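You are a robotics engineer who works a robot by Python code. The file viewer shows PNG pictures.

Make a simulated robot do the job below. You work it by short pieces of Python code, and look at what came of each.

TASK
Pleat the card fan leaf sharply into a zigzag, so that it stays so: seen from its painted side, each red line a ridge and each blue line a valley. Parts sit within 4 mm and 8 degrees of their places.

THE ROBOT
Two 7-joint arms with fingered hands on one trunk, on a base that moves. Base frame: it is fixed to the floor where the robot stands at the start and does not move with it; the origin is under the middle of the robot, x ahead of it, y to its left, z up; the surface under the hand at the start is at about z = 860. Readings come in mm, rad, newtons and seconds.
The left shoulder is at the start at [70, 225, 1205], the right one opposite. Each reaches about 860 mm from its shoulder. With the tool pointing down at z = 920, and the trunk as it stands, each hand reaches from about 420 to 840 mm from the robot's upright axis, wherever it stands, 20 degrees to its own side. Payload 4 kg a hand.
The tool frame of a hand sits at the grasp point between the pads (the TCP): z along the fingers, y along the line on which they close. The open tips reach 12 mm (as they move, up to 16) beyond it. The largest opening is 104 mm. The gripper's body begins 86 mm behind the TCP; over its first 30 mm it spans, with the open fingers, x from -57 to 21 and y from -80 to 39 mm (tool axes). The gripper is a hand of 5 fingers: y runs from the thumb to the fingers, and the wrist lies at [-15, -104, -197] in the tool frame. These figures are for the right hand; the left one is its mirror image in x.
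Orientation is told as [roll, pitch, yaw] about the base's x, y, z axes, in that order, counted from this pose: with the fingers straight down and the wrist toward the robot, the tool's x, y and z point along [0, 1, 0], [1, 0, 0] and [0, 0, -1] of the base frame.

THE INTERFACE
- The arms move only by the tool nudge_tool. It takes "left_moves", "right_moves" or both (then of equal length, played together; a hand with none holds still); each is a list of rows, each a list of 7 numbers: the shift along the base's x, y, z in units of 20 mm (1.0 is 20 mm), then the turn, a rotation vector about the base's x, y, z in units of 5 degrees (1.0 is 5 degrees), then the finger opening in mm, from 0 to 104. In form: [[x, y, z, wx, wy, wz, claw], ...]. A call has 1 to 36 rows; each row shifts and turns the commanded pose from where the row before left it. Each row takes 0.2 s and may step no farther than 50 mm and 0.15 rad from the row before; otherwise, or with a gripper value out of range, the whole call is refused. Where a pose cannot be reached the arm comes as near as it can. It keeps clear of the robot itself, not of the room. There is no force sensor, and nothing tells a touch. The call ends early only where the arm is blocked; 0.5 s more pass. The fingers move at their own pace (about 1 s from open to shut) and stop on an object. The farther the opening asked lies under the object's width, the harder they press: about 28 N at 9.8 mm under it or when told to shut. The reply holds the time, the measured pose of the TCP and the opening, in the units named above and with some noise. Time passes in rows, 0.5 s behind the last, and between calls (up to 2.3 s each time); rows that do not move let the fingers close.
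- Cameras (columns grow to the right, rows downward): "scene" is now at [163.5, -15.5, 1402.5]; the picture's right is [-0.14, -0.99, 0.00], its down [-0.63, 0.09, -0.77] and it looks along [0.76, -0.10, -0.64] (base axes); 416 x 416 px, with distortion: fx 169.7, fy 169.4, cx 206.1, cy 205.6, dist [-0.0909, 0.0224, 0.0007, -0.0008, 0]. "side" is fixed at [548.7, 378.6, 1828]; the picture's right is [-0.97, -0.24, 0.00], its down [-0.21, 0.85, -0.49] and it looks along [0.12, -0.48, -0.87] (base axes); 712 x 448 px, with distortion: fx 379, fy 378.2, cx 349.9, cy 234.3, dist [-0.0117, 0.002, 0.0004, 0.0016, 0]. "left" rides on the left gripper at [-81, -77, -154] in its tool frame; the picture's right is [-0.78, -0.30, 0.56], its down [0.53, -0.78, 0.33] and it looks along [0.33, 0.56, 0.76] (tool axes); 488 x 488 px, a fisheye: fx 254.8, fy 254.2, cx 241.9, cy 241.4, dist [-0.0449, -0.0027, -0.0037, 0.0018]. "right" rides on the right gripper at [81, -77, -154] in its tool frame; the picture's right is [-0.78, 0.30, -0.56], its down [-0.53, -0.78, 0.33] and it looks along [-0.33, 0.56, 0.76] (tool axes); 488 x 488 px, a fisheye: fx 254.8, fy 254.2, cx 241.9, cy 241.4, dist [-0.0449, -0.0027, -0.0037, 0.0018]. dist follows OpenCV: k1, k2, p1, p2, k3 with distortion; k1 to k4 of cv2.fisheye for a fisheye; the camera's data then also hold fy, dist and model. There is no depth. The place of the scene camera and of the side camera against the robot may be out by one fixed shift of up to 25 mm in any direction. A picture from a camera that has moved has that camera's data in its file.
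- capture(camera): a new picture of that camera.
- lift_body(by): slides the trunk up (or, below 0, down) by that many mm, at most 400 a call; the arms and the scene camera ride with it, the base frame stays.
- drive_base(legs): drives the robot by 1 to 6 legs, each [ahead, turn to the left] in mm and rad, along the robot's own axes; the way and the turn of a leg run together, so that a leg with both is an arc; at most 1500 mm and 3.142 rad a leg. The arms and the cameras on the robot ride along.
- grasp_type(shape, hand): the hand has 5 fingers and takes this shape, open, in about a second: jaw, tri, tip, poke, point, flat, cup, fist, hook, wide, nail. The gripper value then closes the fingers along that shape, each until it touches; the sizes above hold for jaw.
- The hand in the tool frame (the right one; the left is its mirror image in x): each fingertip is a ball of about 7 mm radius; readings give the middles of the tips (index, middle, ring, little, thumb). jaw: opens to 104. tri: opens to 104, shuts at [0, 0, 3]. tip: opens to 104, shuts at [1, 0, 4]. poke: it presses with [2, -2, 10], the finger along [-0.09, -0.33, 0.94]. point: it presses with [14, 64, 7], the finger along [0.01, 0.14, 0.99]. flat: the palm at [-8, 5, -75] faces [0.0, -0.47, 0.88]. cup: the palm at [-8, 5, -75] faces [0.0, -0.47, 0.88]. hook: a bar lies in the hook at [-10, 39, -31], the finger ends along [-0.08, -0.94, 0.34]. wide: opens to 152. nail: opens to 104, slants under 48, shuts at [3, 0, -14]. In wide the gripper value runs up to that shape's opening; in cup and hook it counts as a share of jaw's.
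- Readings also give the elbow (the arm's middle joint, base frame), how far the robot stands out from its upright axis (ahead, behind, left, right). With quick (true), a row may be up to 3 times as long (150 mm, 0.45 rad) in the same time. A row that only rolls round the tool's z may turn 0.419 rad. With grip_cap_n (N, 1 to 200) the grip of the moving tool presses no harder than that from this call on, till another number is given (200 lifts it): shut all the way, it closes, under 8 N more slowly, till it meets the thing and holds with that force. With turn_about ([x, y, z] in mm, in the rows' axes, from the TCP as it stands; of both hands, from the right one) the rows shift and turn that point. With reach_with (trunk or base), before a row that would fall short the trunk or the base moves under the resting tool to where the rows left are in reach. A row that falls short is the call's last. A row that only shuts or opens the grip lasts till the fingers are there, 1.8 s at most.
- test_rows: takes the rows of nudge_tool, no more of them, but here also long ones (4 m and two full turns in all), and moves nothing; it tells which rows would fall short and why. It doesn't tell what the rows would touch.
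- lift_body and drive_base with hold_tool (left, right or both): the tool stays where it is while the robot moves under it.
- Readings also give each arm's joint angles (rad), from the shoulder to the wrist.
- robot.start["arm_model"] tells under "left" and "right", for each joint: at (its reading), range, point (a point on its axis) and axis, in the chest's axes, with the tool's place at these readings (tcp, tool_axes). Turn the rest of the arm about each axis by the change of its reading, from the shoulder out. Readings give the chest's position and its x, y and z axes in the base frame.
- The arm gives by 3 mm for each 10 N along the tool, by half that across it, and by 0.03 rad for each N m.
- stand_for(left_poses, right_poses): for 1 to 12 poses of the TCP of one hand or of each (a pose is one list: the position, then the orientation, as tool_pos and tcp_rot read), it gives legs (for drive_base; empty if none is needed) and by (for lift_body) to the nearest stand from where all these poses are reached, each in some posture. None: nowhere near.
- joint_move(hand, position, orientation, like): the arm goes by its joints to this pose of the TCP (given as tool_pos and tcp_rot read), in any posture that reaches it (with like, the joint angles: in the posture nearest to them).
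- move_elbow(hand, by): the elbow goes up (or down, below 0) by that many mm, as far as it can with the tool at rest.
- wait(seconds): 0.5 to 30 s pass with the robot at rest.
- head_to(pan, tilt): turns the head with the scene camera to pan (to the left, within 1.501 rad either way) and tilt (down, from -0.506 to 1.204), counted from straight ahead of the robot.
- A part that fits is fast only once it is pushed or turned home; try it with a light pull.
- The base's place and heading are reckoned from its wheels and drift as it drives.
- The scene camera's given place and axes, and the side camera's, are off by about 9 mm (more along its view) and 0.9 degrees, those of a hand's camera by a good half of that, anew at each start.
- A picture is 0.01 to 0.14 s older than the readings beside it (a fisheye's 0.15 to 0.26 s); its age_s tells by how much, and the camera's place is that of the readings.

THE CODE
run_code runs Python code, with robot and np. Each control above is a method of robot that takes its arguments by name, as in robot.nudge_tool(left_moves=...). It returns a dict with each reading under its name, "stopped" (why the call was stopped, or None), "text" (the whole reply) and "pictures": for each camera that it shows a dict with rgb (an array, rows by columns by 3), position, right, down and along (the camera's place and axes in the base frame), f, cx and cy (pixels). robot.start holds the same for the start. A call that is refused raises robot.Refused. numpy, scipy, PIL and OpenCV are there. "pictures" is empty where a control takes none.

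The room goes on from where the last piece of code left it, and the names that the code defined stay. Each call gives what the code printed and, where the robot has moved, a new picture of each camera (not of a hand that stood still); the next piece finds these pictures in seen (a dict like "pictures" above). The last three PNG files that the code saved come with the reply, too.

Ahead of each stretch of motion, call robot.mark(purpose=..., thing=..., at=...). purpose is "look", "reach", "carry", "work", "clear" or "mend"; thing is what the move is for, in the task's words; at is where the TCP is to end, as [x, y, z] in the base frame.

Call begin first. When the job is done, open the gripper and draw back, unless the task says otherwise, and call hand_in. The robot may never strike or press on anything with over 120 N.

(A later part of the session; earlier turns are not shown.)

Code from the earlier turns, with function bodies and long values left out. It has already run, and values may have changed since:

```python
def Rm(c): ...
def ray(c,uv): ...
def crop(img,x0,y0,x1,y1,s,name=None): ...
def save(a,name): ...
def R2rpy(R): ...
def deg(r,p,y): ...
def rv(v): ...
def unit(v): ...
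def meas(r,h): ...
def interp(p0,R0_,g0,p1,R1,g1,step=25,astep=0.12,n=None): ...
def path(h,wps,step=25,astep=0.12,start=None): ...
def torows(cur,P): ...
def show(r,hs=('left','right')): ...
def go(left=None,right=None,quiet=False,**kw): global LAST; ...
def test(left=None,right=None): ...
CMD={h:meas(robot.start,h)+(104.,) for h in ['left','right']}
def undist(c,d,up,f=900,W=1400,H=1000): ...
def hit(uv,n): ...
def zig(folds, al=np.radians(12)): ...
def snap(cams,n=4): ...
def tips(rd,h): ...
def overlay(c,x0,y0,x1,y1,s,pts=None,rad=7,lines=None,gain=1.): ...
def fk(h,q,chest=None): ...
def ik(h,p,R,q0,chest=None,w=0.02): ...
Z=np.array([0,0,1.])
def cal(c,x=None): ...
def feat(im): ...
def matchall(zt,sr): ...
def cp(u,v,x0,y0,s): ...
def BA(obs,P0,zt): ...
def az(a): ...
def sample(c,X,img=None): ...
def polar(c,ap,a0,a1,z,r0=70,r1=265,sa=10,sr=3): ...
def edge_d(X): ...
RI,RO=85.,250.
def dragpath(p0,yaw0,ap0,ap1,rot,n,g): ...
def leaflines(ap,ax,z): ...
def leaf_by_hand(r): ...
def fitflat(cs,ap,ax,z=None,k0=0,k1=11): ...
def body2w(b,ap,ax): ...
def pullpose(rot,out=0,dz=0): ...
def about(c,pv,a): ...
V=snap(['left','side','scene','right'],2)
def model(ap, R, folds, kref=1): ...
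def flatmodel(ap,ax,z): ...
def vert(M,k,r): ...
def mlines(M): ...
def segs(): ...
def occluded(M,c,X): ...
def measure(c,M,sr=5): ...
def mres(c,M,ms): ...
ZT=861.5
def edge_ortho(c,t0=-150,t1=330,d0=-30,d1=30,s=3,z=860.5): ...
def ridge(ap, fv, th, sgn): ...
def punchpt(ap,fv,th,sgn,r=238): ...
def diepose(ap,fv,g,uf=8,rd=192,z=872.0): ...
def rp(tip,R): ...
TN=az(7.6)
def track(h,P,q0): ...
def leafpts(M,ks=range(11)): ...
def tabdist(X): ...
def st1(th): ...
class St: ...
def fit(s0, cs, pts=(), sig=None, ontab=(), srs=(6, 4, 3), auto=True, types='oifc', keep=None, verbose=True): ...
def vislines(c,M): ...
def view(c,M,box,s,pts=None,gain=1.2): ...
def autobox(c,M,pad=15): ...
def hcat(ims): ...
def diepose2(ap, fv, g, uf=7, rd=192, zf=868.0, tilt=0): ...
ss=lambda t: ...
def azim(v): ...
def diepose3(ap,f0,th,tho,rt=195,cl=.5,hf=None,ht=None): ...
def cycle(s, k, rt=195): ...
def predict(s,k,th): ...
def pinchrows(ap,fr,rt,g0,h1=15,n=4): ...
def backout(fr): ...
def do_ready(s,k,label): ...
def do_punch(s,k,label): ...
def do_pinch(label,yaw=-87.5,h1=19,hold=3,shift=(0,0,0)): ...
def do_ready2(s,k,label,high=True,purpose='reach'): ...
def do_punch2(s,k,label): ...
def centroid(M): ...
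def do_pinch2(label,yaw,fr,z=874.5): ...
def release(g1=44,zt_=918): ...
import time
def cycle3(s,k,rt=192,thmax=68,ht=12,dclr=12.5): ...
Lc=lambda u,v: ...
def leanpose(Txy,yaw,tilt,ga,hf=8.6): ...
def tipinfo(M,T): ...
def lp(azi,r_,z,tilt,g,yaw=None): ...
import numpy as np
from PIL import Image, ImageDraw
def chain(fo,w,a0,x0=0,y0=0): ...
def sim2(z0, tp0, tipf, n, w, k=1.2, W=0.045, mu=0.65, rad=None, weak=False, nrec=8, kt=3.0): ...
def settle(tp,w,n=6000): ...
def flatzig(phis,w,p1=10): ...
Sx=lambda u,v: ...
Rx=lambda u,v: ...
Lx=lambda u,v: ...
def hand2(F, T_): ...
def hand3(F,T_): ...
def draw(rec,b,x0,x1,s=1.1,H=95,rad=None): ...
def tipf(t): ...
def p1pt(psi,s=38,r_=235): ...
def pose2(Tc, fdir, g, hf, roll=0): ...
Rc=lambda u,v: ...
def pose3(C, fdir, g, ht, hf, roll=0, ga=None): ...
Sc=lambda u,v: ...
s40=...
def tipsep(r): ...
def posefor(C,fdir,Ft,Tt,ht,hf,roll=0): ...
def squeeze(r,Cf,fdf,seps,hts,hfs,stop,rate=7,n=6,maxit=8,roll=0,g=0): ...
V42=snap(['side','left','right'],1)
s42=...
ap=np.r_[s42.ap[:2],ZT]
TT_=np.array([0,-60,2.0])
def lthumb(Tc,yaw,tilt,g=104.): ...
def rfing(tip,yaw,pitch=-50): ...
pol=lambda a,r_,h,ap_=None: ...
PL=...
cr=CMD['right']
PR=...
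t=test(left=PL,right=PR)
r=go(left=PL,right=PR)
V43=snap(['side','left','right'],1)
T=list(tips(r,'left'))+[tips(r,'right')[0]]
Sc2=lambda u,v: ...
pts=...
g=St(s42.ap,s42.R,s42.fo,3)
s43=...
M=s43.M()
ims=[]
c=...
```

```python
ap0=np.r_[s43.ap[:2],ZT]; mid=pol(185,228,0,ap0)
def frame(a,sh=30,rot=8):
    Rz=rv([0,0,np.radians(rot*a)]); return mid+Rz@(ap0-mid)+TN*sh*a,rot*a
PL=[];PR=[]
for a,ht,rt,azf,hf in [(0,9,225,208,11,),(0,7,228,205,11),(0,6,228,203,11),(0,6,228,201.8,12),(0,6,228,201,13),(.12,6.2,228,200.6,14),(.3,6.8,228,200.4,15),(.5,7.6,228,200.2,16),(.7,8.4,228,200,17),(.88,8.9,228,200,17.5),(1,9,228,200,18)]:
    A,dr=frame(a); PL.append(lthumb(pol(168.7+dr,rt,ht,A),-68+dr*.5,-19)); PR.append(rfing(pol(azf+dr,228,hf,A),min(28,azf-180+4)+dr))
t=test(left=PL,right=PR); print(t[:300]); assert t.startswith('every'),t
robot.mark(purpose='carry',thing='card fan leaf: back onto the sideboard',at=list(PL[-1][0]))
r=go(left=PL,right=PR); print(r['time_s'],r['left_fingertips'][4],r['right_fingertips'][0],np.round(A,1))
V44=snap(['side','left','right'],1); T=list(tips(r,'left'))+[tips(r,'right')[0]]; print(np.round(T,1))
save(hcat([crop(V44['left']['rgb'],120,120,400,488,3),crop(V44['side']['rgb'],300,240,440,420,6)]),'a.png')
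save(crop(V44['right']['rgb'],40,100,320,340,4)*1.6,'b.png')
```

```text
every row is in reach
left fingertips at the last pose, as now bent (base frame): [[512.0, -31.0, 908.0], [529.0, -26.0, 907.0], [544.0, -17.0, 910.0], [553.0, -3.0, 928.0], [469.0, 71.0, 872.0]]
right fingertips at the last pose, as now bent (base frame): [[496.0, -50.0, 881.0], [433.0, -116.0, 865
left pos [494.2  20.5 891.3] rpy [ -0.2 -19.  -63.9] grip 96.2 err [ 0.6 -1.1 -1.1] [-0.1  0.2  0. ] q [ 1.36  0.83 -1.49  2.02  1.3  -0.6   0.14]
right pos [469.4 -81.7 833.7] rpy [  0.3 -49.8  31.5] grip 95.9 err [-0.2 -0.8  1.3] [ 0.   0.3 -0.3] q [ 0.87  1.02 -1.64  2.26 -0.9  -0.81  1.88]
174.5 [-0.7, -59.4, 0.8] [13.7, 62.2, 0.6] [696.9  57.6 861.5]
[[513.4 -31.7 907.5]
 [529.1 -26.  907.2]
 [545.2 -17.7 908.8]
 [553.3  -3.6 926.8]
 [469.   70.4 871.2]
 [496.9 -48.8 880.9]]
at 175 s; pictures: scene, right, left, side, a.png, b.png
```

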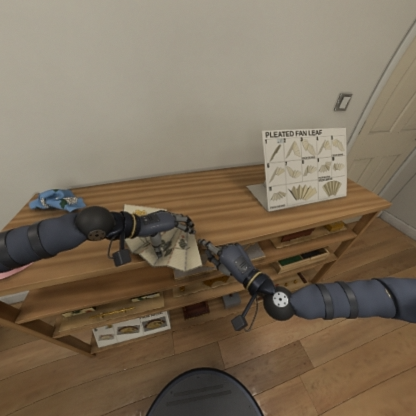

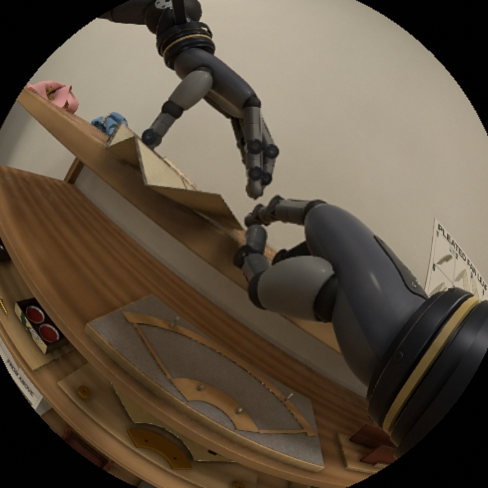

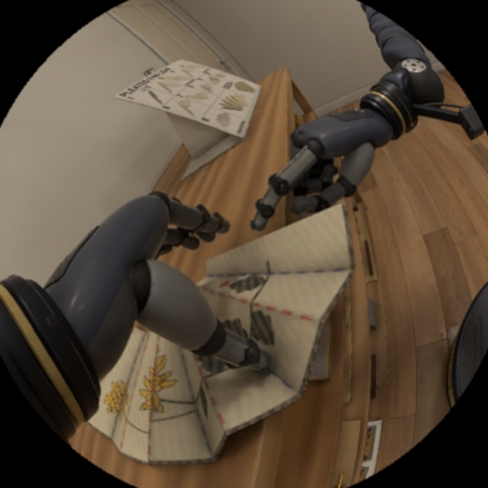

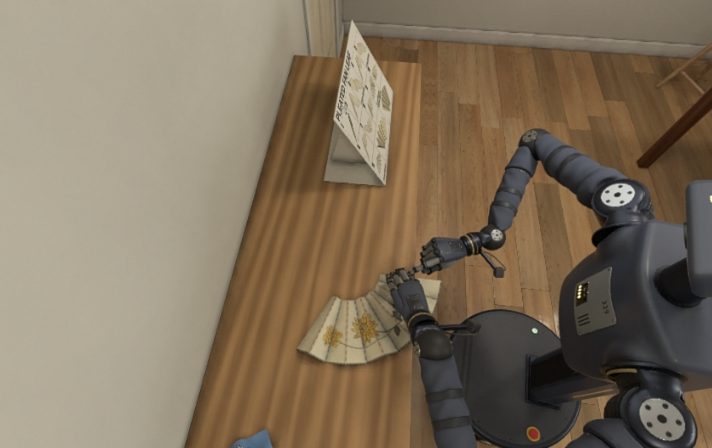

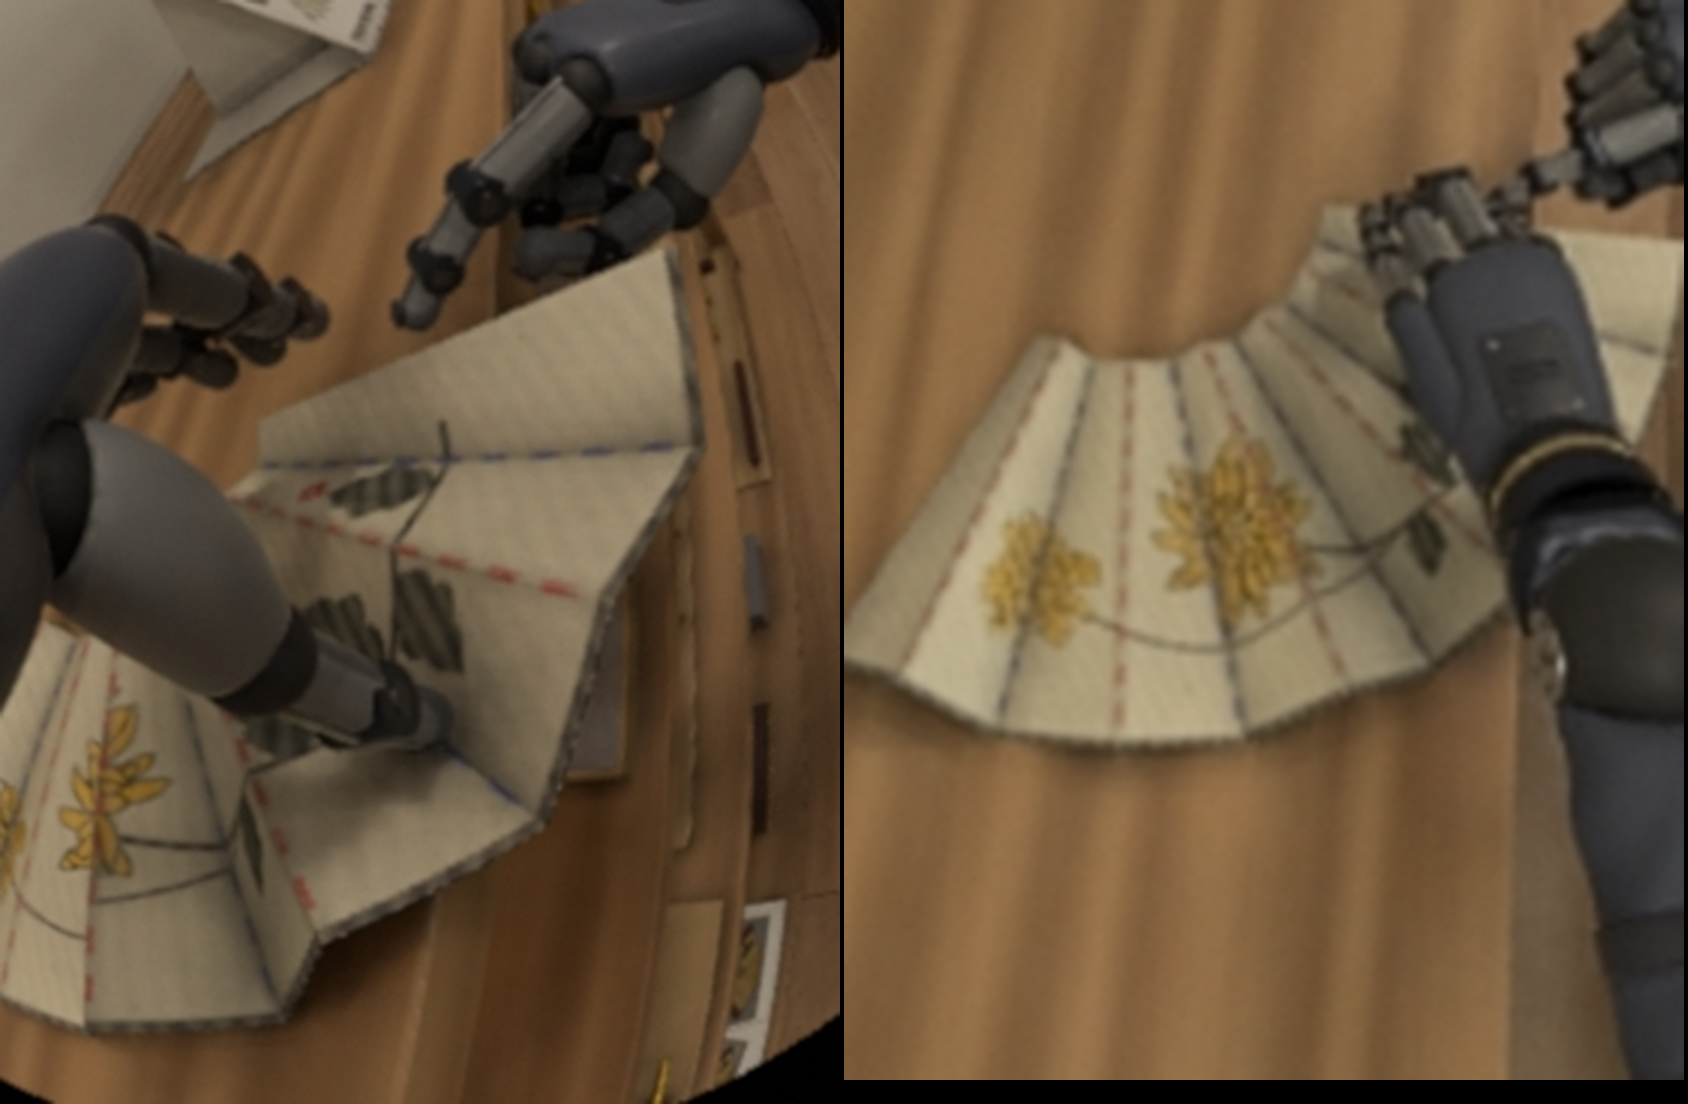

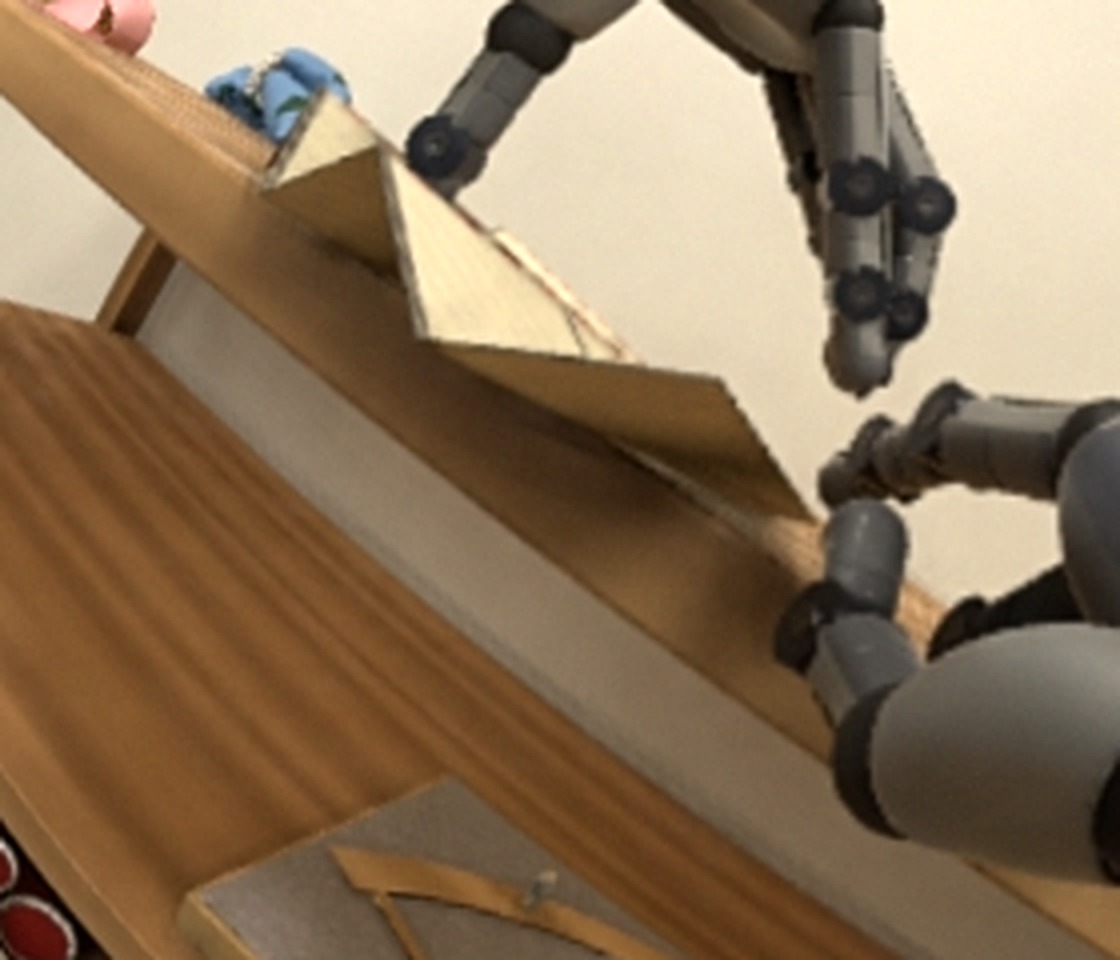

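```python
pts=[(0,0,RO,Lc(678,243)),(0,1,RO,Lc(705,446)),(0,2,RO,Lc(614,600)),(0,3,RO,Lc(545,825)),(0,4,RO,Lc(323,945)),(0,5,RO,Lc(288,1027)),(0,6,RO,Lc(88,1035)),(0,0,RI,Lc(258,424)),(0,1,RI,Lc(259,466)),
(1,0,RI,Sc2(1323,207)),(1,9,RO,Sc2(997,740)),(1,7,RO,Sc2(1246,742)),(1,11,RI,Sc2(1041,334)),(1,5,RO,Sc2(1433,670)),
(2,2,RO,Rc(380,147)),(2,3,RO,Rc(264,190)),(2,4,RO,Rc(322,88)),(2,1,RO,Rc(421,338)),(2,0,RO,Rc(722,378))]
g=St(s43.ap+[-10,-50,-5],rv([0,0,np.radians(-14)])@s43.R,s43.fo,3)
s44=fit(g,[V44['left'],V44['side'],V44['right']],pts=pts,sig=np.r_[35,35,8,25,25,25,[6]*10],ontab=(),srs=(3,3),keep=lambda i,m:i<2)
M=s44.M(); ims=[]
for c in s44.C[:2]:
    b=autobox(c,M,25); sc=850/max(b[2]-b[0],b[3]-b[1]); ims.append(view(c,M,b,sc,T))
save(hcat(ims),'a.png'); tipinfo(M,T); print(centroid(M),edge_d(centroid(M)))
```

```text
apex [661.3 -24.3 862.5] edge_d 180.5 folds [-49.9  50.5 -60.5  68.8 -71.9  73.4 -48.4  23.  -48.9  78.3]
 azim [-174.6  174.4  163.7  152.8  142.9  133.   123.4  113.8  102.    90.3   80.6   71.8]
 z_out [19.  -1.9 21.1 -0.9 29.3 -0.1 31.6  0.2 10.4 -0.5 30.7 -4.6]
 z_in [ 7.1 -0.   7.8  0.3 10.6  0.6 11.4  0.7  4.2  0.5 11.1 -0.9]
 d_out [-68.7 -63.  -47.3 -24.7   3.8  35.7  72.4 110.7 161.1 212.2 252.9 289.4]
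 sd folds [0.7 0.7 0.9 0.7 1.2 1.2 2.7 2.  2.3 2.1] rms 0.65 [45, 61, 0]
 pt res [0.8 0.6 0.4 0.2 0.4 1.7 0.8 1.6 0.8 0.5 1.2 0.3 0.7 0.3 0.4 0.4 0.5 0.5 0.1]
r 155 az 182.9 h 46.0 []
r 140 az 180.8 h 45.7 []
r 125 az 176.7 h 47.3 []
r 127 az 169.2 h 65.3 []
r 215 az 153.8 h 9.7 ['P3 n=7.8 s0=36.8 s1=7.9', 'P4 n=10.7 s0=2.9 s1=41.8']
r 167 az 188.5 h 19.4 []
[568.1969459   95.73435706 870.12862287] 104.04852602566109
at 175 s; pictures: a.png
```

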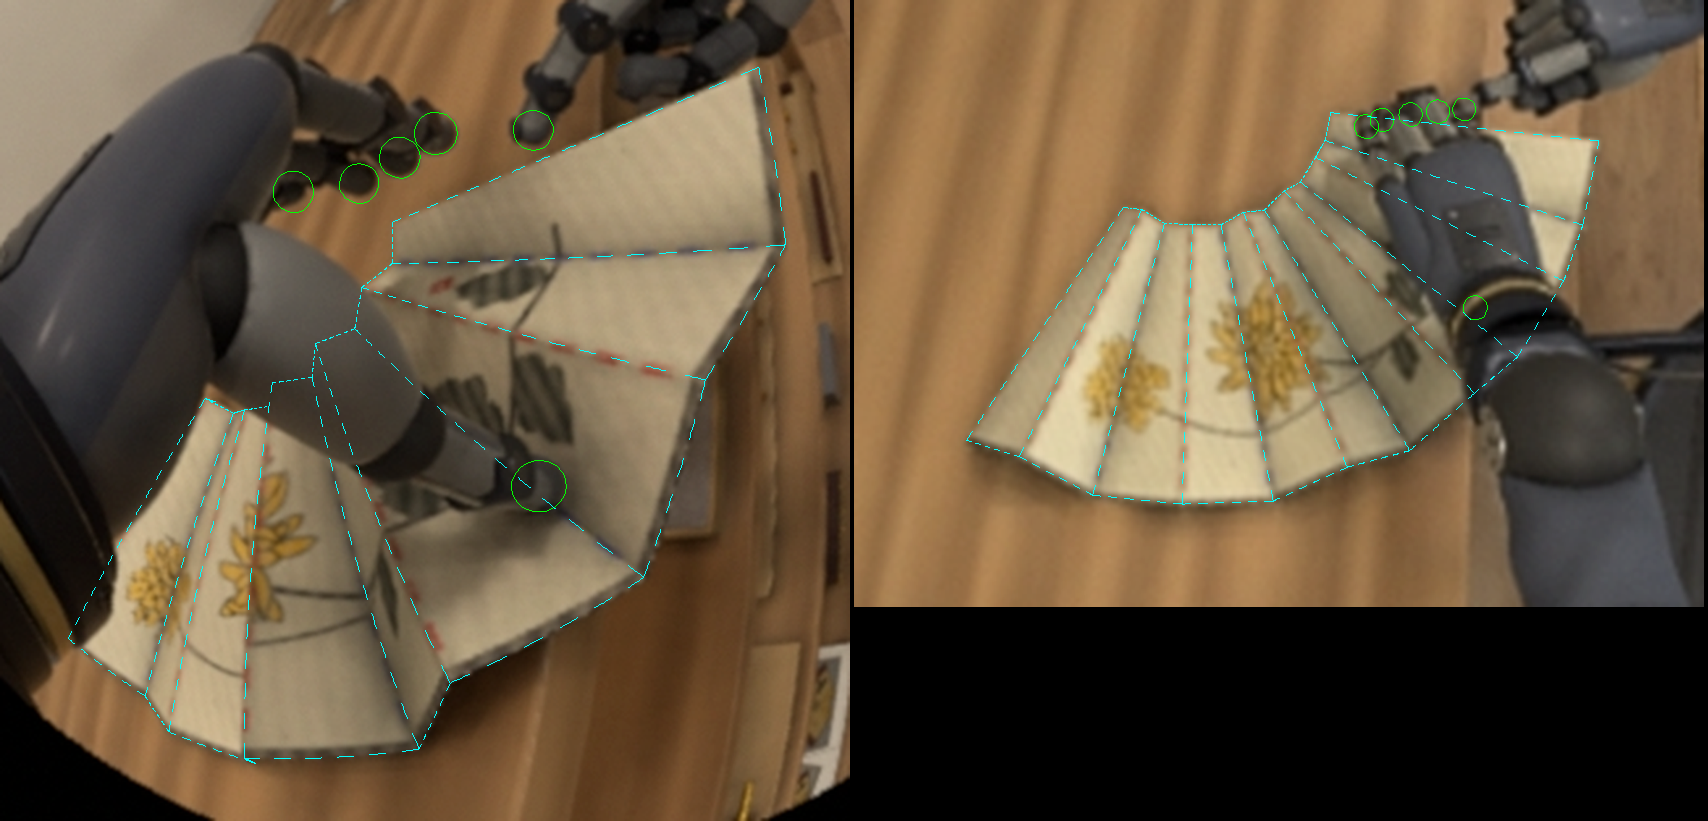

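```python
ap=np.r_[s44.ap[:2],ZT]
tipL=np.array([-13.8,62.3,.3]); tipRR=np.array([13.8,62.3,.3])
def fing(h,tip,yaw,tilt=0,roll=0):
    s=1 if h=='left' else -1
    R=rv([0,0,np.radians(yaw)])@deg(0,tilt,0)@rv([0,np.radians(roll*s),0]); return (np.array(tip)-R@(tipL if h=='left' else tipRR),R,0.)
print(np.round(fing('left',[0,0,0],-90,0,15)[1]@(np.array([48,25,-35])-tipL),1),np.round(fing('left',[0,0,0],-90,0,0)[1]@(np.array([48,25,-35])-tipL),1),np.round(fing('right',[0,0,0],90,0,15)[1]@(np.array([-48,25,-35])-tipRR),1))
cr=CMD['right']
PRt=path('right',[rfing(pol(200,165,45),36,-45)+(3,),fing('right',pol(203,155,45),80,0),fing('right',pol(190,150,10),80,0),fing('right',pol(162,150,15),75,0)])
Q=track('right',PRt,r['right_joint angles']); print(np.round(Q[::3],2))
print(test(right=PRt)[:400])
# proxy: right fingertip up against the left thumb
Tl=tips(r,'left')[4]
print(test(right=path('right',[rfing(Tl+[-40,-25,10],10,-60),rfing(Tl+[-6,-15,0],5,-60)]))[:400])
```

```text
[50.6 37.3 50.1] [61.8 37.3 35.3] [ 50.6 -37.3  50.1]
[[ 0.92  1.08 -1.64  2.28 -0.84 -0.73  1.87]
 [ 1.18  1.21 -1.7   2.28 -0.5  -0.44  1.72]
 [ 1.95  1.08 -2.33  2.16  0.01 -0.12  1.46]
 [ 2.29  0.76 -2.65  1.96  0.05  0.25  1.59]
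 [ 2.33  0.5  -2.72  1.71  0.    0.63  1.67]
 [ 2.24  0.39 -2.66  1.75  0.05  0.46  1.72]]
every row is in reach
right fingertips at the last pose, as now bent (base frame): [[519.0, 20.0, 879.0], [523.0, -52.0, 936.0], [537.0, -59.0, 942.0], [549.0, -62.0, 946.0], [506.0, -9.0, 905.0]]
every row is in reach
right fingertips at the last pose, as now bent (base frame): [[463.0, 54.0, 873.0], [381.0, 25.0, 842.0], [376.0, 8.0, 842.0], [374.0, -4.0, 844.0], [425.0, 56.0, 860.0]]
at 177 s; pictures: scene, side
```

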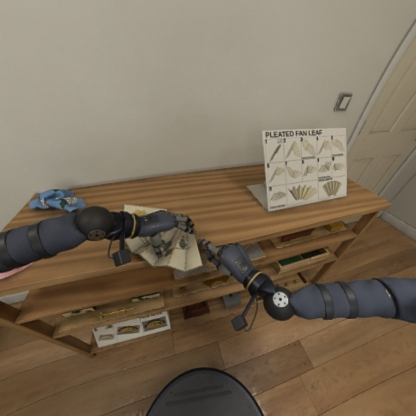

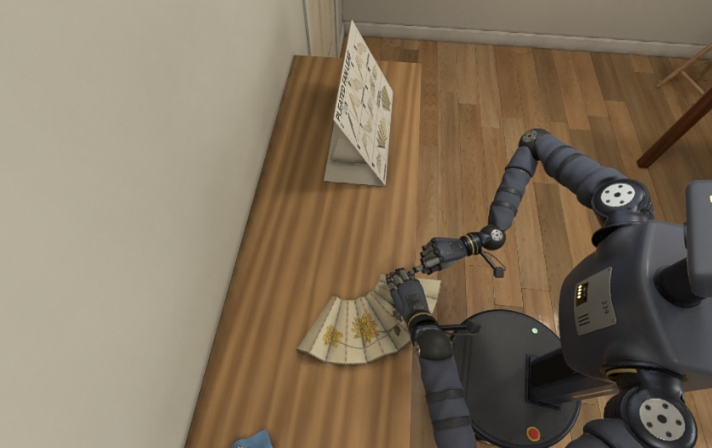

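```python
pT,RT=meas(r,'right'); cL=s44.C[0]
for nm,uv in dict(tip=(412,313),DIP=(437,265),PIP=(477,195),MCP=(583,85),ttip=(535,255),tIP=(600,250),tMCP=(685,200)).items():
    d=ray(cL,Lc(*uv))[0]@RT; o=(cL['position']-pT)@RT; x0=18 if nm[0]=='t' and nm!='tip' else 13.5; print(nm,np.round(o+d*(x0-o[0])/d[0],1))
FP=np.array([0,-1+7j,-2+14j,-3+21j,-4.5+30j,-6+40j,-7+48j]); FR=[7,7,7.3,7.8,7.5,8,9]
def two(A,B_): return np.r_[A+FP,B_-FP.conj()]
HR4=FR+FR
def draw(rec,b,x0,x1,s=1.1,H=95,rad=None):
    ims=[]
    for z,q,th,tp,F in rec:
        im=Image.new('RGB',(int((x1-x0)*s),int(H*s)),'white'); D=ImageDraw.Draw(im); P=lambda c:((c.real-x0)*s,(H-5-c.imag)*s)
        D.line([P(x0+0j),P(x1+0j)],fill=(150,100,50))
        for j,c in enumerate(q[b]):
            r=rad[j]; D.ellipse([P(c-r+r*1j),P(c+r-r*1j)],outline='blue' if j<7 else 'red')
        D.line([P(c) for c in z[b]],fill='black',width=2)
        D.text((2,0),' '.join('%d'%abs(x) for x in th[b]),fill='black'); D.text((2,10),'%.0f %.0f'%(abs(F[b,:7].sum()),abs(F[b,7:].sum())),fill='red'); D.rectangle([0,0,im.size[0]-1,im.size[1]-1],outline='gray'); ims.append(np.array(im))
    return np.hstack(ims)
w=31.2; tp0=np.array([-50,52,-60,70,-69,76,-46,24,-52,80.]); z0=flatzig([25,35,37,11,40],w,p1=25)
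cases=[(8,8,14,14),(8,8,17,17),(8,7.3,12,15),(12,8,15,15),(8,8,18,14),(8,8,10,12)]
B=len(cases)
def tipf(t):
    out=np.zeros((B,14),complex); s=np.clip((t-.04)/.9,0,1)
    for b,(h0,g0,hf,ht) in enumerate(cases):
        xa=z0[0].real-8; xb=z0[3].real; sep=(xb-xa)*(1-s)+15*s; a=np.clip((s-.15)/.55,0,1)
        out[b]=two(xb-sep+1j*(h0+(hf-h0)*a),xb+1j*(g0+(ht-g0)*a))
    return out
t0=time.time(); rec,fm=sim2(np.tile(z0,(B,1)),tp0,tipf,26000,w,rad=HR4,nrec=9,kt=1.5); print(time.time()-t0)
save(np.vstack([draw(rec,b,-45,120,1.25,75,HR4) for b in range(B)]),'a.png'); print(np.round(rec[-1][3]))
```

```text
tip [13.5 64.1  0.5]
DIP [ 13.5  60.2 -16.7]
PIP [ 13.5  53.8 -40.5]
MCP [ 13.5  30.9 -79.3]
ttip [ 18.   32.2 -25.8]
tIP [ 18.   10.5 -30.4]
tMCP [ 18.  -14.4 -52.3]
19.034322500228882
[[-108.  103.  -60.   70.  -69.   76.  -46.   24.  -52.   80.]
 [ -59.   52.  -60.   70.  -69.   76.  -46.   24.  -52.   80.]
 [-107.  108.  -60.   70.  -69.   76.  -46.   24.  -52.   80.]
 [-107.  108.  -60.   70.  -69.   76.  -46.   24.  -52.   80.]
 [ -74.   52.  -60.   70.  -69.   76.  -46.   24.  -52.   80.]
 [-104.  108.  -60.   70.  -69.   76.  -46.   24.  -52.   80.]]
at 177 s; pictures: a.png
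```

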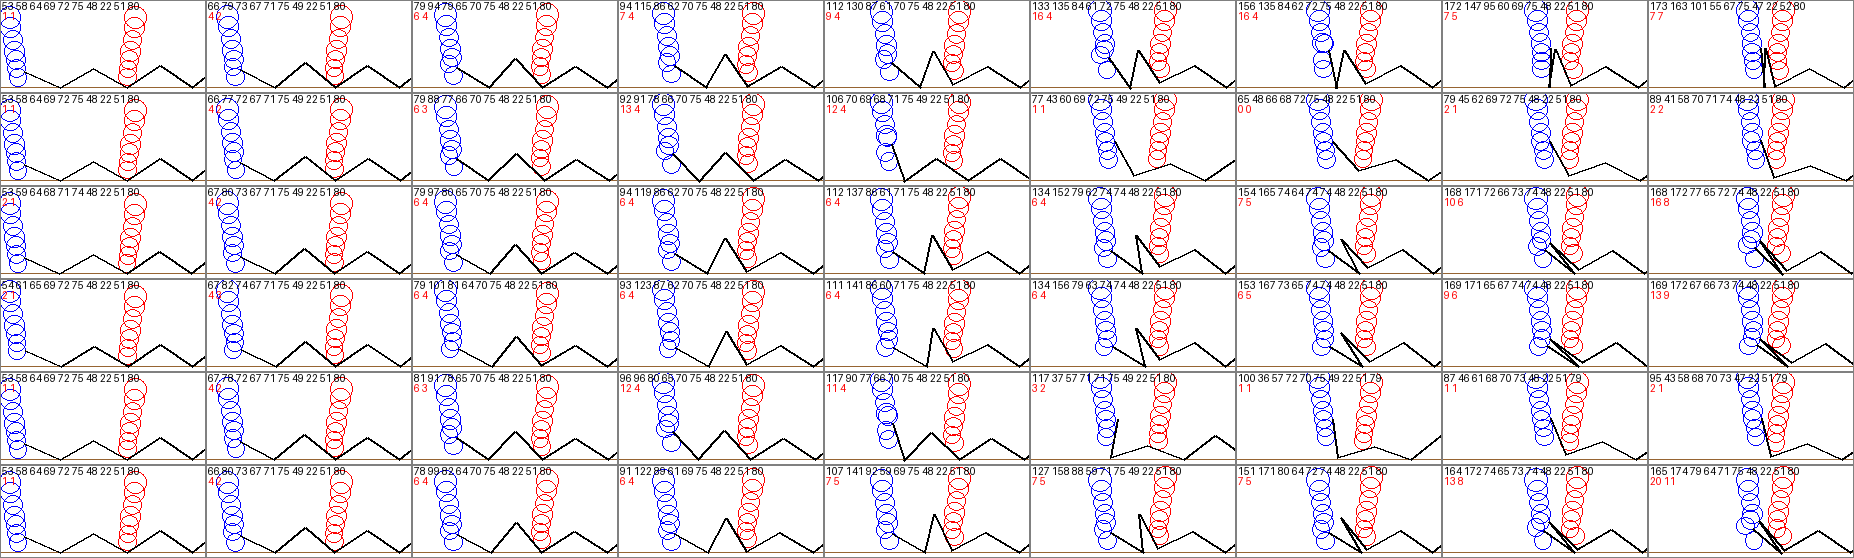

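```python
tipL=np.array([-13.8,63,.3]); tipRR=np.array([13.8,63,.3])
c=CMD['left']; pl=fing('left',pol(153,150,44),-100,10,10)
PL=path('left',[(c[0]+Z*22+[3,3,0],None,None,2),(pl[0],pl[1],104.,10)])
PR=path('right',[rfing(pol(197,165,36),36,-45)+(2,),fing('right',pol(197,152,40),82,10,10)],astep=.135)
print(len(PL),len(PR))
t=test(left=PL,right=PR); print(t[:400]); assert t.startswith('every'),t
robot.mark(purpose='reach',thing='card fan leaf: the three end panels between two fingers',at=list(pl[0]))
r=go(left=PL,right=PR); print(r['time_s'],r['right_elbow'])
r=robot.grasp_type(shape='point',hand='left'); LAST=r; print(r['time_s'],r['left_fingertips'],r['left_grip_width'],r['left_shape']); show(r)
print(np.round(tips(r,'left')[0],1),np.round(pol(153,150,44),1),np.round(tips(r,'right')[0],1),np.round(pol(197,152,40),1))
```

```text
12 11
every row is in reach
left fingertips at the last pose, as now bent (base frame): [[537.0, 48.0, 905.0], [553.0, 43.0, 907.0], [569.0, 39.0, 913.0], [580.0, 35.0, 935.0], [561.0, 160.0, 928.0]]
right fingertips at the last pose, as now bent (base frame): [[516.0, -71.0, 904.0], [520.0, -130.0, 975.0], [534.0, -133.0, 984.0], [546.0, -134.0, 990.0], [503.0, -96.0, 933.0]]
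left pos [552.8 101.1 919.4] rpy [  9.9   9.9 -99.9] grip 96.9 err [ 1.1 -1.   0.3] [-0.1  0.2  0.2] q [ 1.59  0.65 -1.48  1.57  1.84 -1.24 -0.91]
right pos [ 520.3 -133.5  916.3] rpy [-10.   10.1  81.9] grip 95.9 err [-0.5 -1.9  1.2] [-0.1 -0.  -0.1] q [ 1.48  0.79 -1.34  1.82  1.61 -1.26 -0.49]
184.5 [316.1, -446.8, 1077.0]
186.2 [[-14.8, 69.1, -2.4], [9.5, -7.6, -52.1], [24.3, -9.8, -59.5], [38.1, -10.3, -61.6], [-28.2, 38.1, -25.5]] 0.2 point
left pos [552.8 100.9 919.5] rpy [ 10.    9.9 -99.8] grip 0.2 err [ 1.1 -1.2  0.4] [-0.1  0.   0.3] q [ 1.59  0.65 -1.48  1.58  1.84 -1.24 -0.91]
right pos [ 520.3 -133.6  916.2] rpy [-10.   10.1  81.8] grip 95.9 err [-0.5 -2.   1.1] [-0.1 -0.  -0.2] q [ 1.47  0.8  -1.34  1.82  1.61 -1.26 -0.49]
[526.5  36.4 907.4] [527.6  43.8 905.5] [515.7 -71.6 902.4] [515.9 -68.7 901.5]
at 186 s; pictures: scene, right, left, side
```

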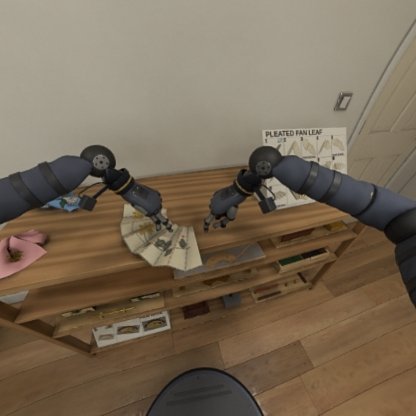

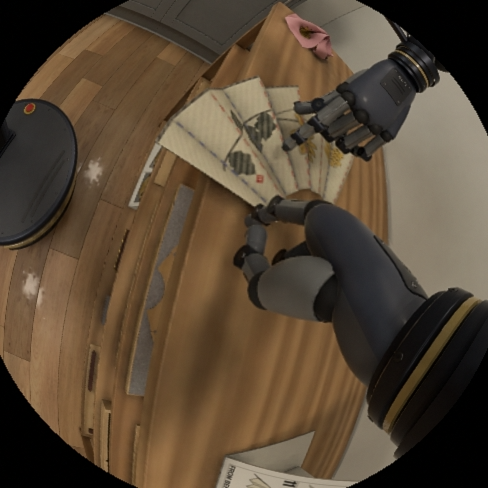

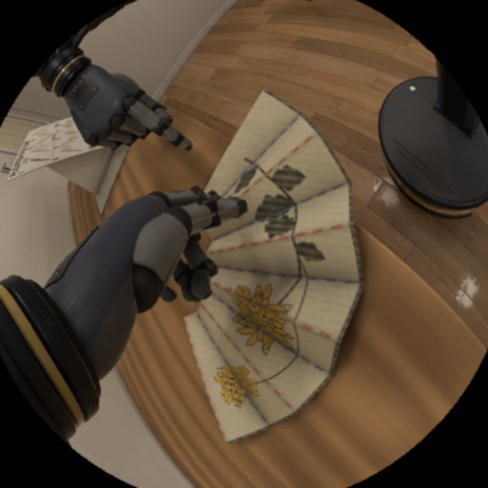

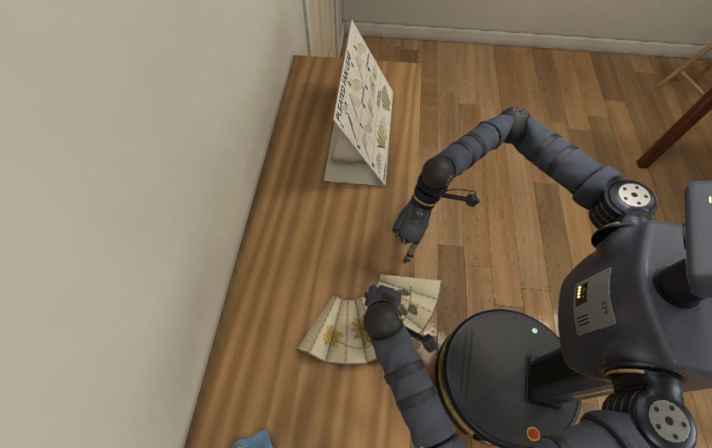

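```python
V45=snap(['side','left','right'],2); T=[tips(r,'left')[0],tips(r,'right')[0]]
s45=fit(s44,[V45['left'],V45['side'],V45['right']],sig=np.r_[4,4,3,2,2,3,[4]*10],ontab=(1,3,5),srs=(6,4,3,3))
M=s45.M(); ims=[]
for c in s45.C:
    b=autobox(c,M,25); sc=700/max(b[2]-b[0],b[3]-b[1]); ims.append(view(c,M,b,sc,T))
save(hcat(ims),'a.png')
```

```text
apex [660.6 -24.7 861.8] edge_d 179.7 folds [-47.8  49.2 -61.5  70.7 -72.5  71.2 -45.2  22.3 -51.4  77.7]
 azim [-174.4  174.6  163.7  152.8  143.1  133.2  123.6  113.8  101.9   90.2   80.8   71.6]
 z_out [20.1 -0.1 21.9 -0.2 30.6  0.3 31.6  1.5 10.3 -1.5 30.8 -3. ]
 z_in [ 7.1  0.2  7.7  0.1 10.6  0.3 11.   0.7  3.7 -0.3 10.7 -0.8]
 d_out [-69.4 -63.9 -47.9 -25.5   2.8  34.   70.9 110.1 160.8 211.7 251.5 289.2]
 sd folds [1.1 1.1 1.  1.  1.6 1.3 2.  1.9 2.1 2.1] rms 0.64 [42, 54, 47]
at 186 s; pictures: a.png
```

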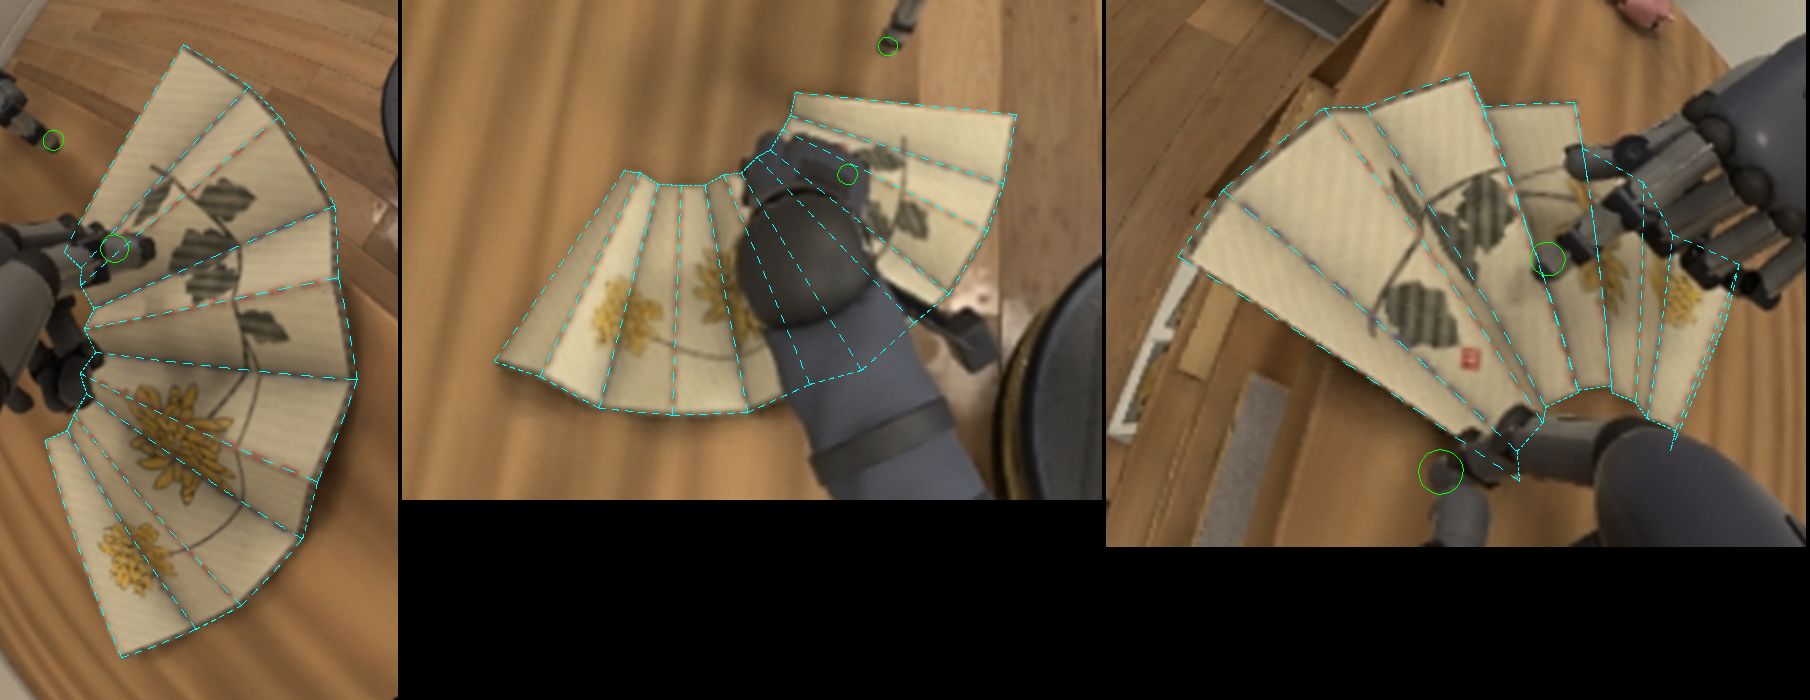

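```python
ap=np.r_[s45.ap[:2],ZT]; OFF={'left':np.array([1.0,-1.1,.3]),'right':np.array([-.5,-1.8,1.0])}
def F_(h,tip,yaw,tilt=10,roll=10): return fing(h,np.array(tip)-OFF[h],yaw,tilt,roll)
rho=160
PL=[F_('left',pol(153.3,r_,h),-102) for r_,h in [(153,42),(156,38),(159,31),(160,23),(160,16),(160,11),(160,8.2)]]
PR=[F_('right',pol(a,r_,h),85) for a,r_,h in [(196,154,38),(195,157,33),(193.5,159,26),(192,160,19),(191,160,13),(190,160,9.5),(189.2,160,8.6)]]
t=test(left=PL,right=PR); assert t.startswith('every'),t
robot.mark(purpose='reach',thing='card fan leaf: the three end panels between two fingers',at=list(PL[-1][0]))
r=go(left=PL,right=PR); print(r['time_s'],r['left_fingertips'],r['right_fingertips'][0])
def look(s0,sig=None,ontab=(),srs=(6,4,3,3),name='a.png',n=1,pts=()):
    global V,T
    V=snap(['left','side','right'],n); T=[tips(LAST,'left')[0],tips(LAST,'right')[0]]
    s=fit(s0,[V['left'],V['side'],V['right']],sig=np.r_[6,6,3,3,3,4,[8]*10] if sig is None else sig,ontab=ontab,srs=srs,pts=pts); s.V=V
    showfit(s,name); return s
def showfit(s,name='a.png'):
    M=s.M(); ims=[]
    for c in s.C:
        b=autobox(c,M,25); sc=760/max(b[2]-b[0],b[3]-b[1]); ims.append(view(c,M,b,sc,T))
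    save(hcat(ims),name); tipinfo(M,T)
s46=look(s45,ontab=(1,3,5))
```

```text
left pos [542.3 105.7 883.5] rpy [   9.9    9.9 -102. ] grip 95.9 err [-0.4 -0.1  0.5] [-0.1  0.1  0. ] q [ 1.52  0.68 -1.49  1.62  1.8  -1.2  -0.96]
right pos [ 510.7 -112.3  884.2] rpy [-9.9 10.1 85.1] grip 95.9 err [-0.6 -1.3  1.5] [-0.1  0.2  0.1] q [ 1.43  0.77 -1.38  1.84  1.56 -1.19 -0.5 ]
188.1 [[-13.2, 63.2, 0.4], [8.8, -6.6, -57.4], [24.7, -8.7, -62.1], [36.5, -10.4, -67.0], [-16.7, 30.5, -26.7]] [13.7, 62.2, 0.6]
apex [660.5 -24.1 861.5] edge_d 179.7 folds [-46.9  47.5 -61.   71.  -74.4  71.1 -42.9  21.1 -50.7  78.8]
 azim [-174.3  174.7  163.7  152.7  143.   133.3  123.8  113.8  101.9   90.2   80.7   71.7]
 z_out [21.   0.6 21.5 -0.2 30.5 -0.  32.3  3.3 11.2 -0.3 31.6 -3.3]
 z_in [ 7.2  0.2  7.3 -0.1 10.4 -0.  11.   1.1  3.8 -0.1 10.7 -1.1]
 d_out [-69.3 -64.  -48.  -25.5   2.9  33.9  70.2 109.9 160.8 211.8 251.8 288.7]
 sd folds [1.  1.1 1.1 1.1 1.7 1.3 1.9 1.9 2.7 2.5] rms 0.52 [42, 58, 31]
r 161 az 153.4 h 8.6 ['P3 n=7.2 s0=28.3 s1=5.2', 'P4 n=8.0 s0=3.8 s1=29.7']
r 160 az 189.5 h 8.9 []
at 188 s; pictures: scene, right, left, side, a.png
```

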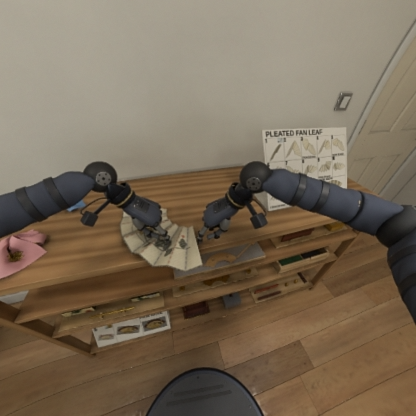

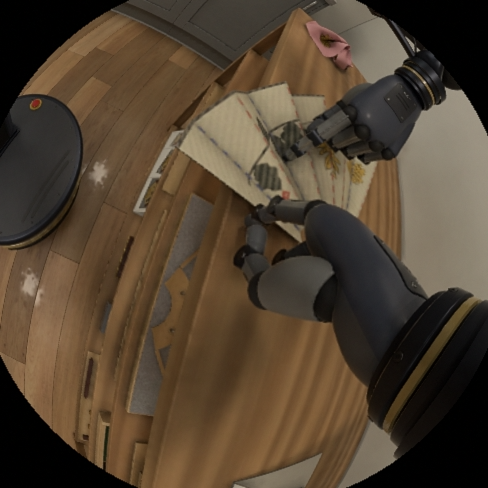

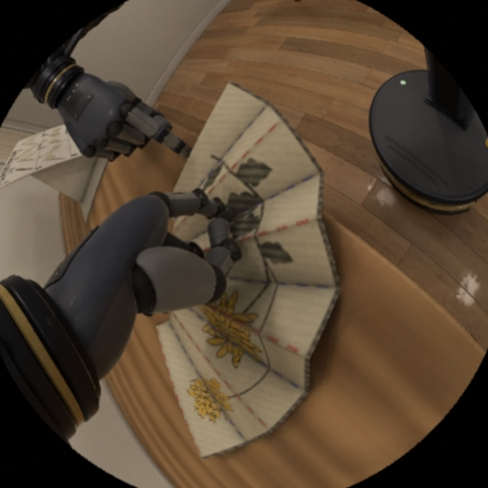

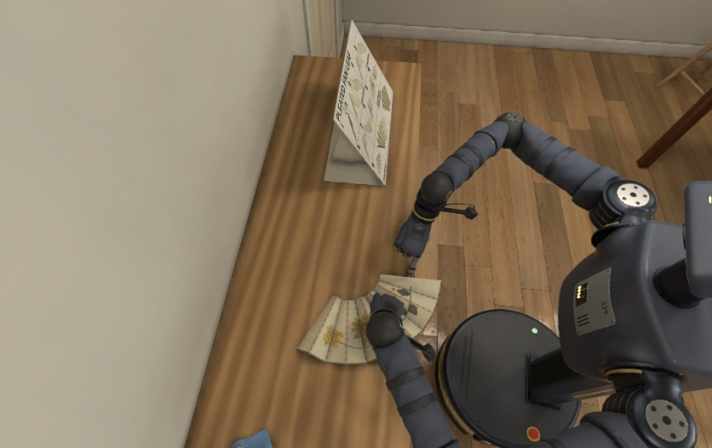

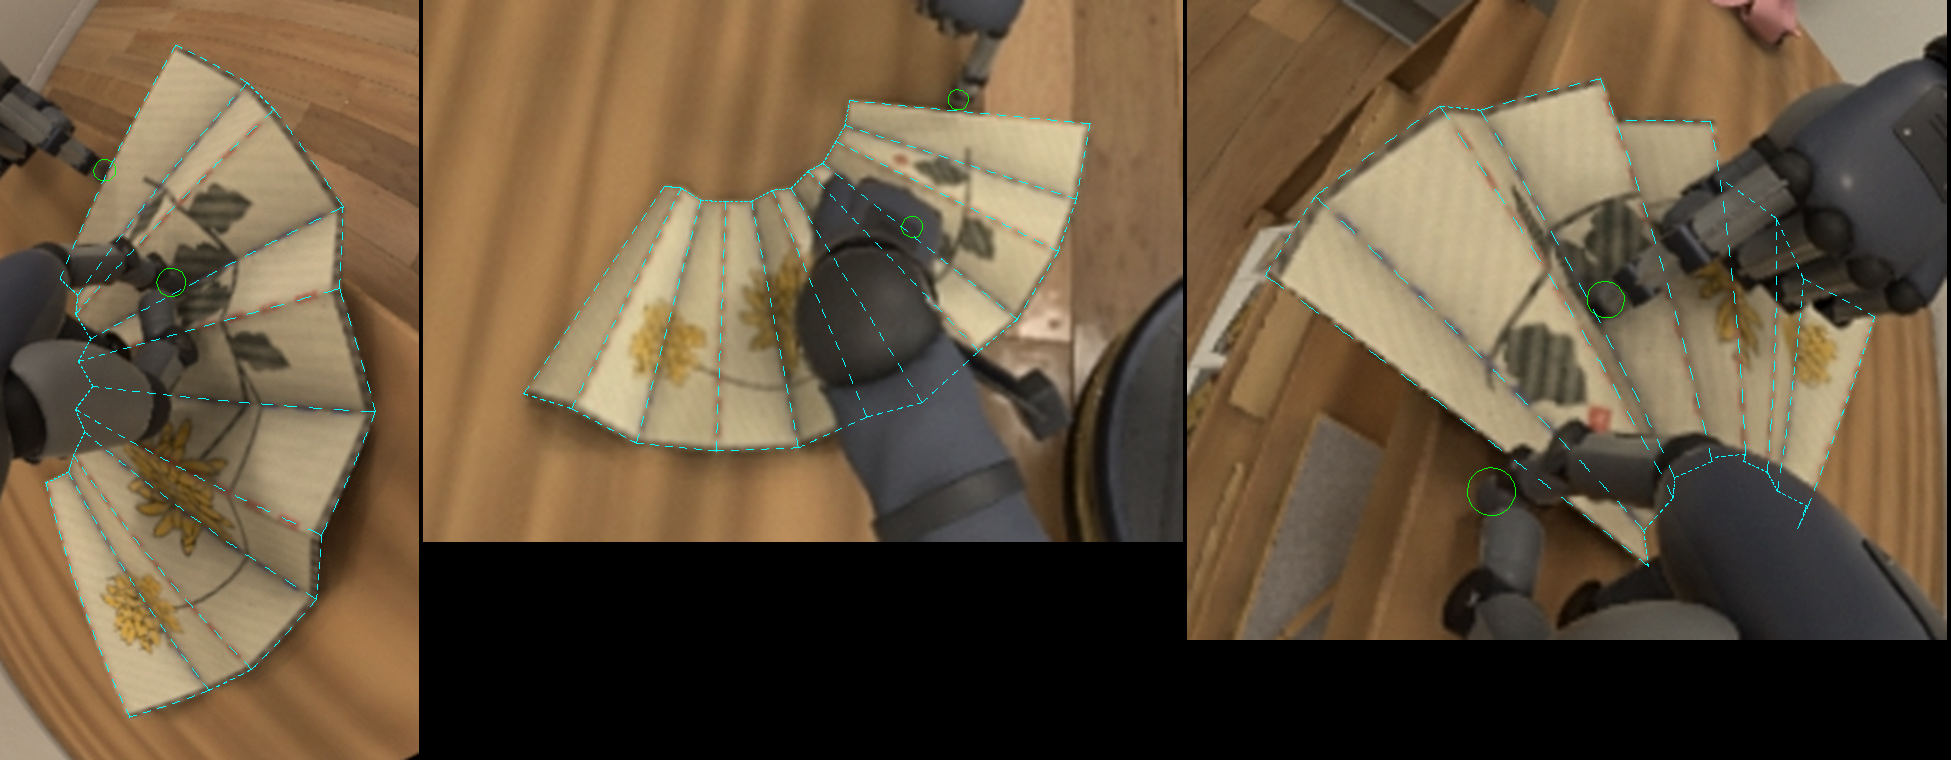

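```python
ap=np.r_[s46.ap[:2],ZT]; OFF['left']=np.array([.3,-.5,.4])
sch=[(188.6,8.6,7.0),(187.3,8.6,6.8),(186,8.8,7),(184.6,9.2,7.5),(183.2,9.6,8.1),(181.8,10,8.8),(180.4,10.5,9.5),(179,11,10.2),(177.8,11.5,10.8)]
PL=[F_('left',pol(153.3,160,hl),-102) for a,hr,hl in sch]
PR=[F_('right',pol(a,160,hr),85-(189-a)*.5) for a,hr,hl in sch]
robot.mark(purpose='work',thing='card fan leaf: squeeze the three end panels together',at=list(PR[-1][0]))
r=go(left=PL,right=PR); print(r['time_s'],r['left_fingertips'][0],r['right_fingertips'][0])
def guess(s,kf,fo):
    # keep crease kf on the table at its azimuth, with the panel on its P11 side as the reference
    g=s.reref(kf+1); g.fo=g.fo.copy()
    for k,v in fo.items(): g.fo[k-1]=v
    return g
s47=look(guess(s46,3,{1:-98,2:112,3:-90}),sig=np.r_[6,6,3,5,5,5,[15]*4,[5]*6],srs=(8,6,4,3))
```

```text
left pos [542.3 106.4 884.9] rpy [   9.9    9.9 -102. ] grip 0.0 err [-1.   0.7 -0.6] [-0.1  0.1  0. ] q [ 1.52  0.68 -1.49  1.62  1.81 -1.2  -0.96]
right pos [502.4 -81.6 887.7] rpy [-9.9 10.1 79.6] grip 95.9 err [-0.7 -2.4  2.1] [-0.1  0.1  0.2] q [ 1.44  0.7  -1.4   1.88  1.47 -1.2  -0.28]
190.4 [-13.1, 62.3, 1.1] [13.7, 63.3, -0.7]
apex [656.3 -29.9 862.8] edge_d 174.8 folds [-94.8 115.5 -87.1  62.9 -72.9  72.6 -44.1  21.3 -50.4  78.5]
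 azim [173.6 163.7 157.6 150.9 140.5 130.5 121.2 111.2  99.4  87.7  78.2  69.2]
 z_out [31.2  1.5 46.5  3.1 29.3  0.4 33.2  3.7 12.1  0.9 32.8 -1.8]
 z_in [11.5  1.4 16.7  1.9 10.8  1.  12.2  2.1  5.   1.2 12.   0.3]
 d_out [-66.  -53.7 -38.1 -25.8   5.6  38.9  75.7 115.8 167.  217.9 257.4 293.9]
 sd folds [1.2 1.  2.2 1.2 2.8 1.4 2.  1.8 2.5 2.3] rms 0.65 [31, 54, 26]
r 160 az 150.3 h 9.4 ['P3 n=5.4 s0=28.6 s1=4.8', 'P4 n=5.1 s0=5.2 s1=28.3']
r 157 az 175.7 h 13.5 ['P1 n=-8.7 s0=-1.1 s1=33.6']
at 191 s; pictures: scene, right, left, side, a.png
```

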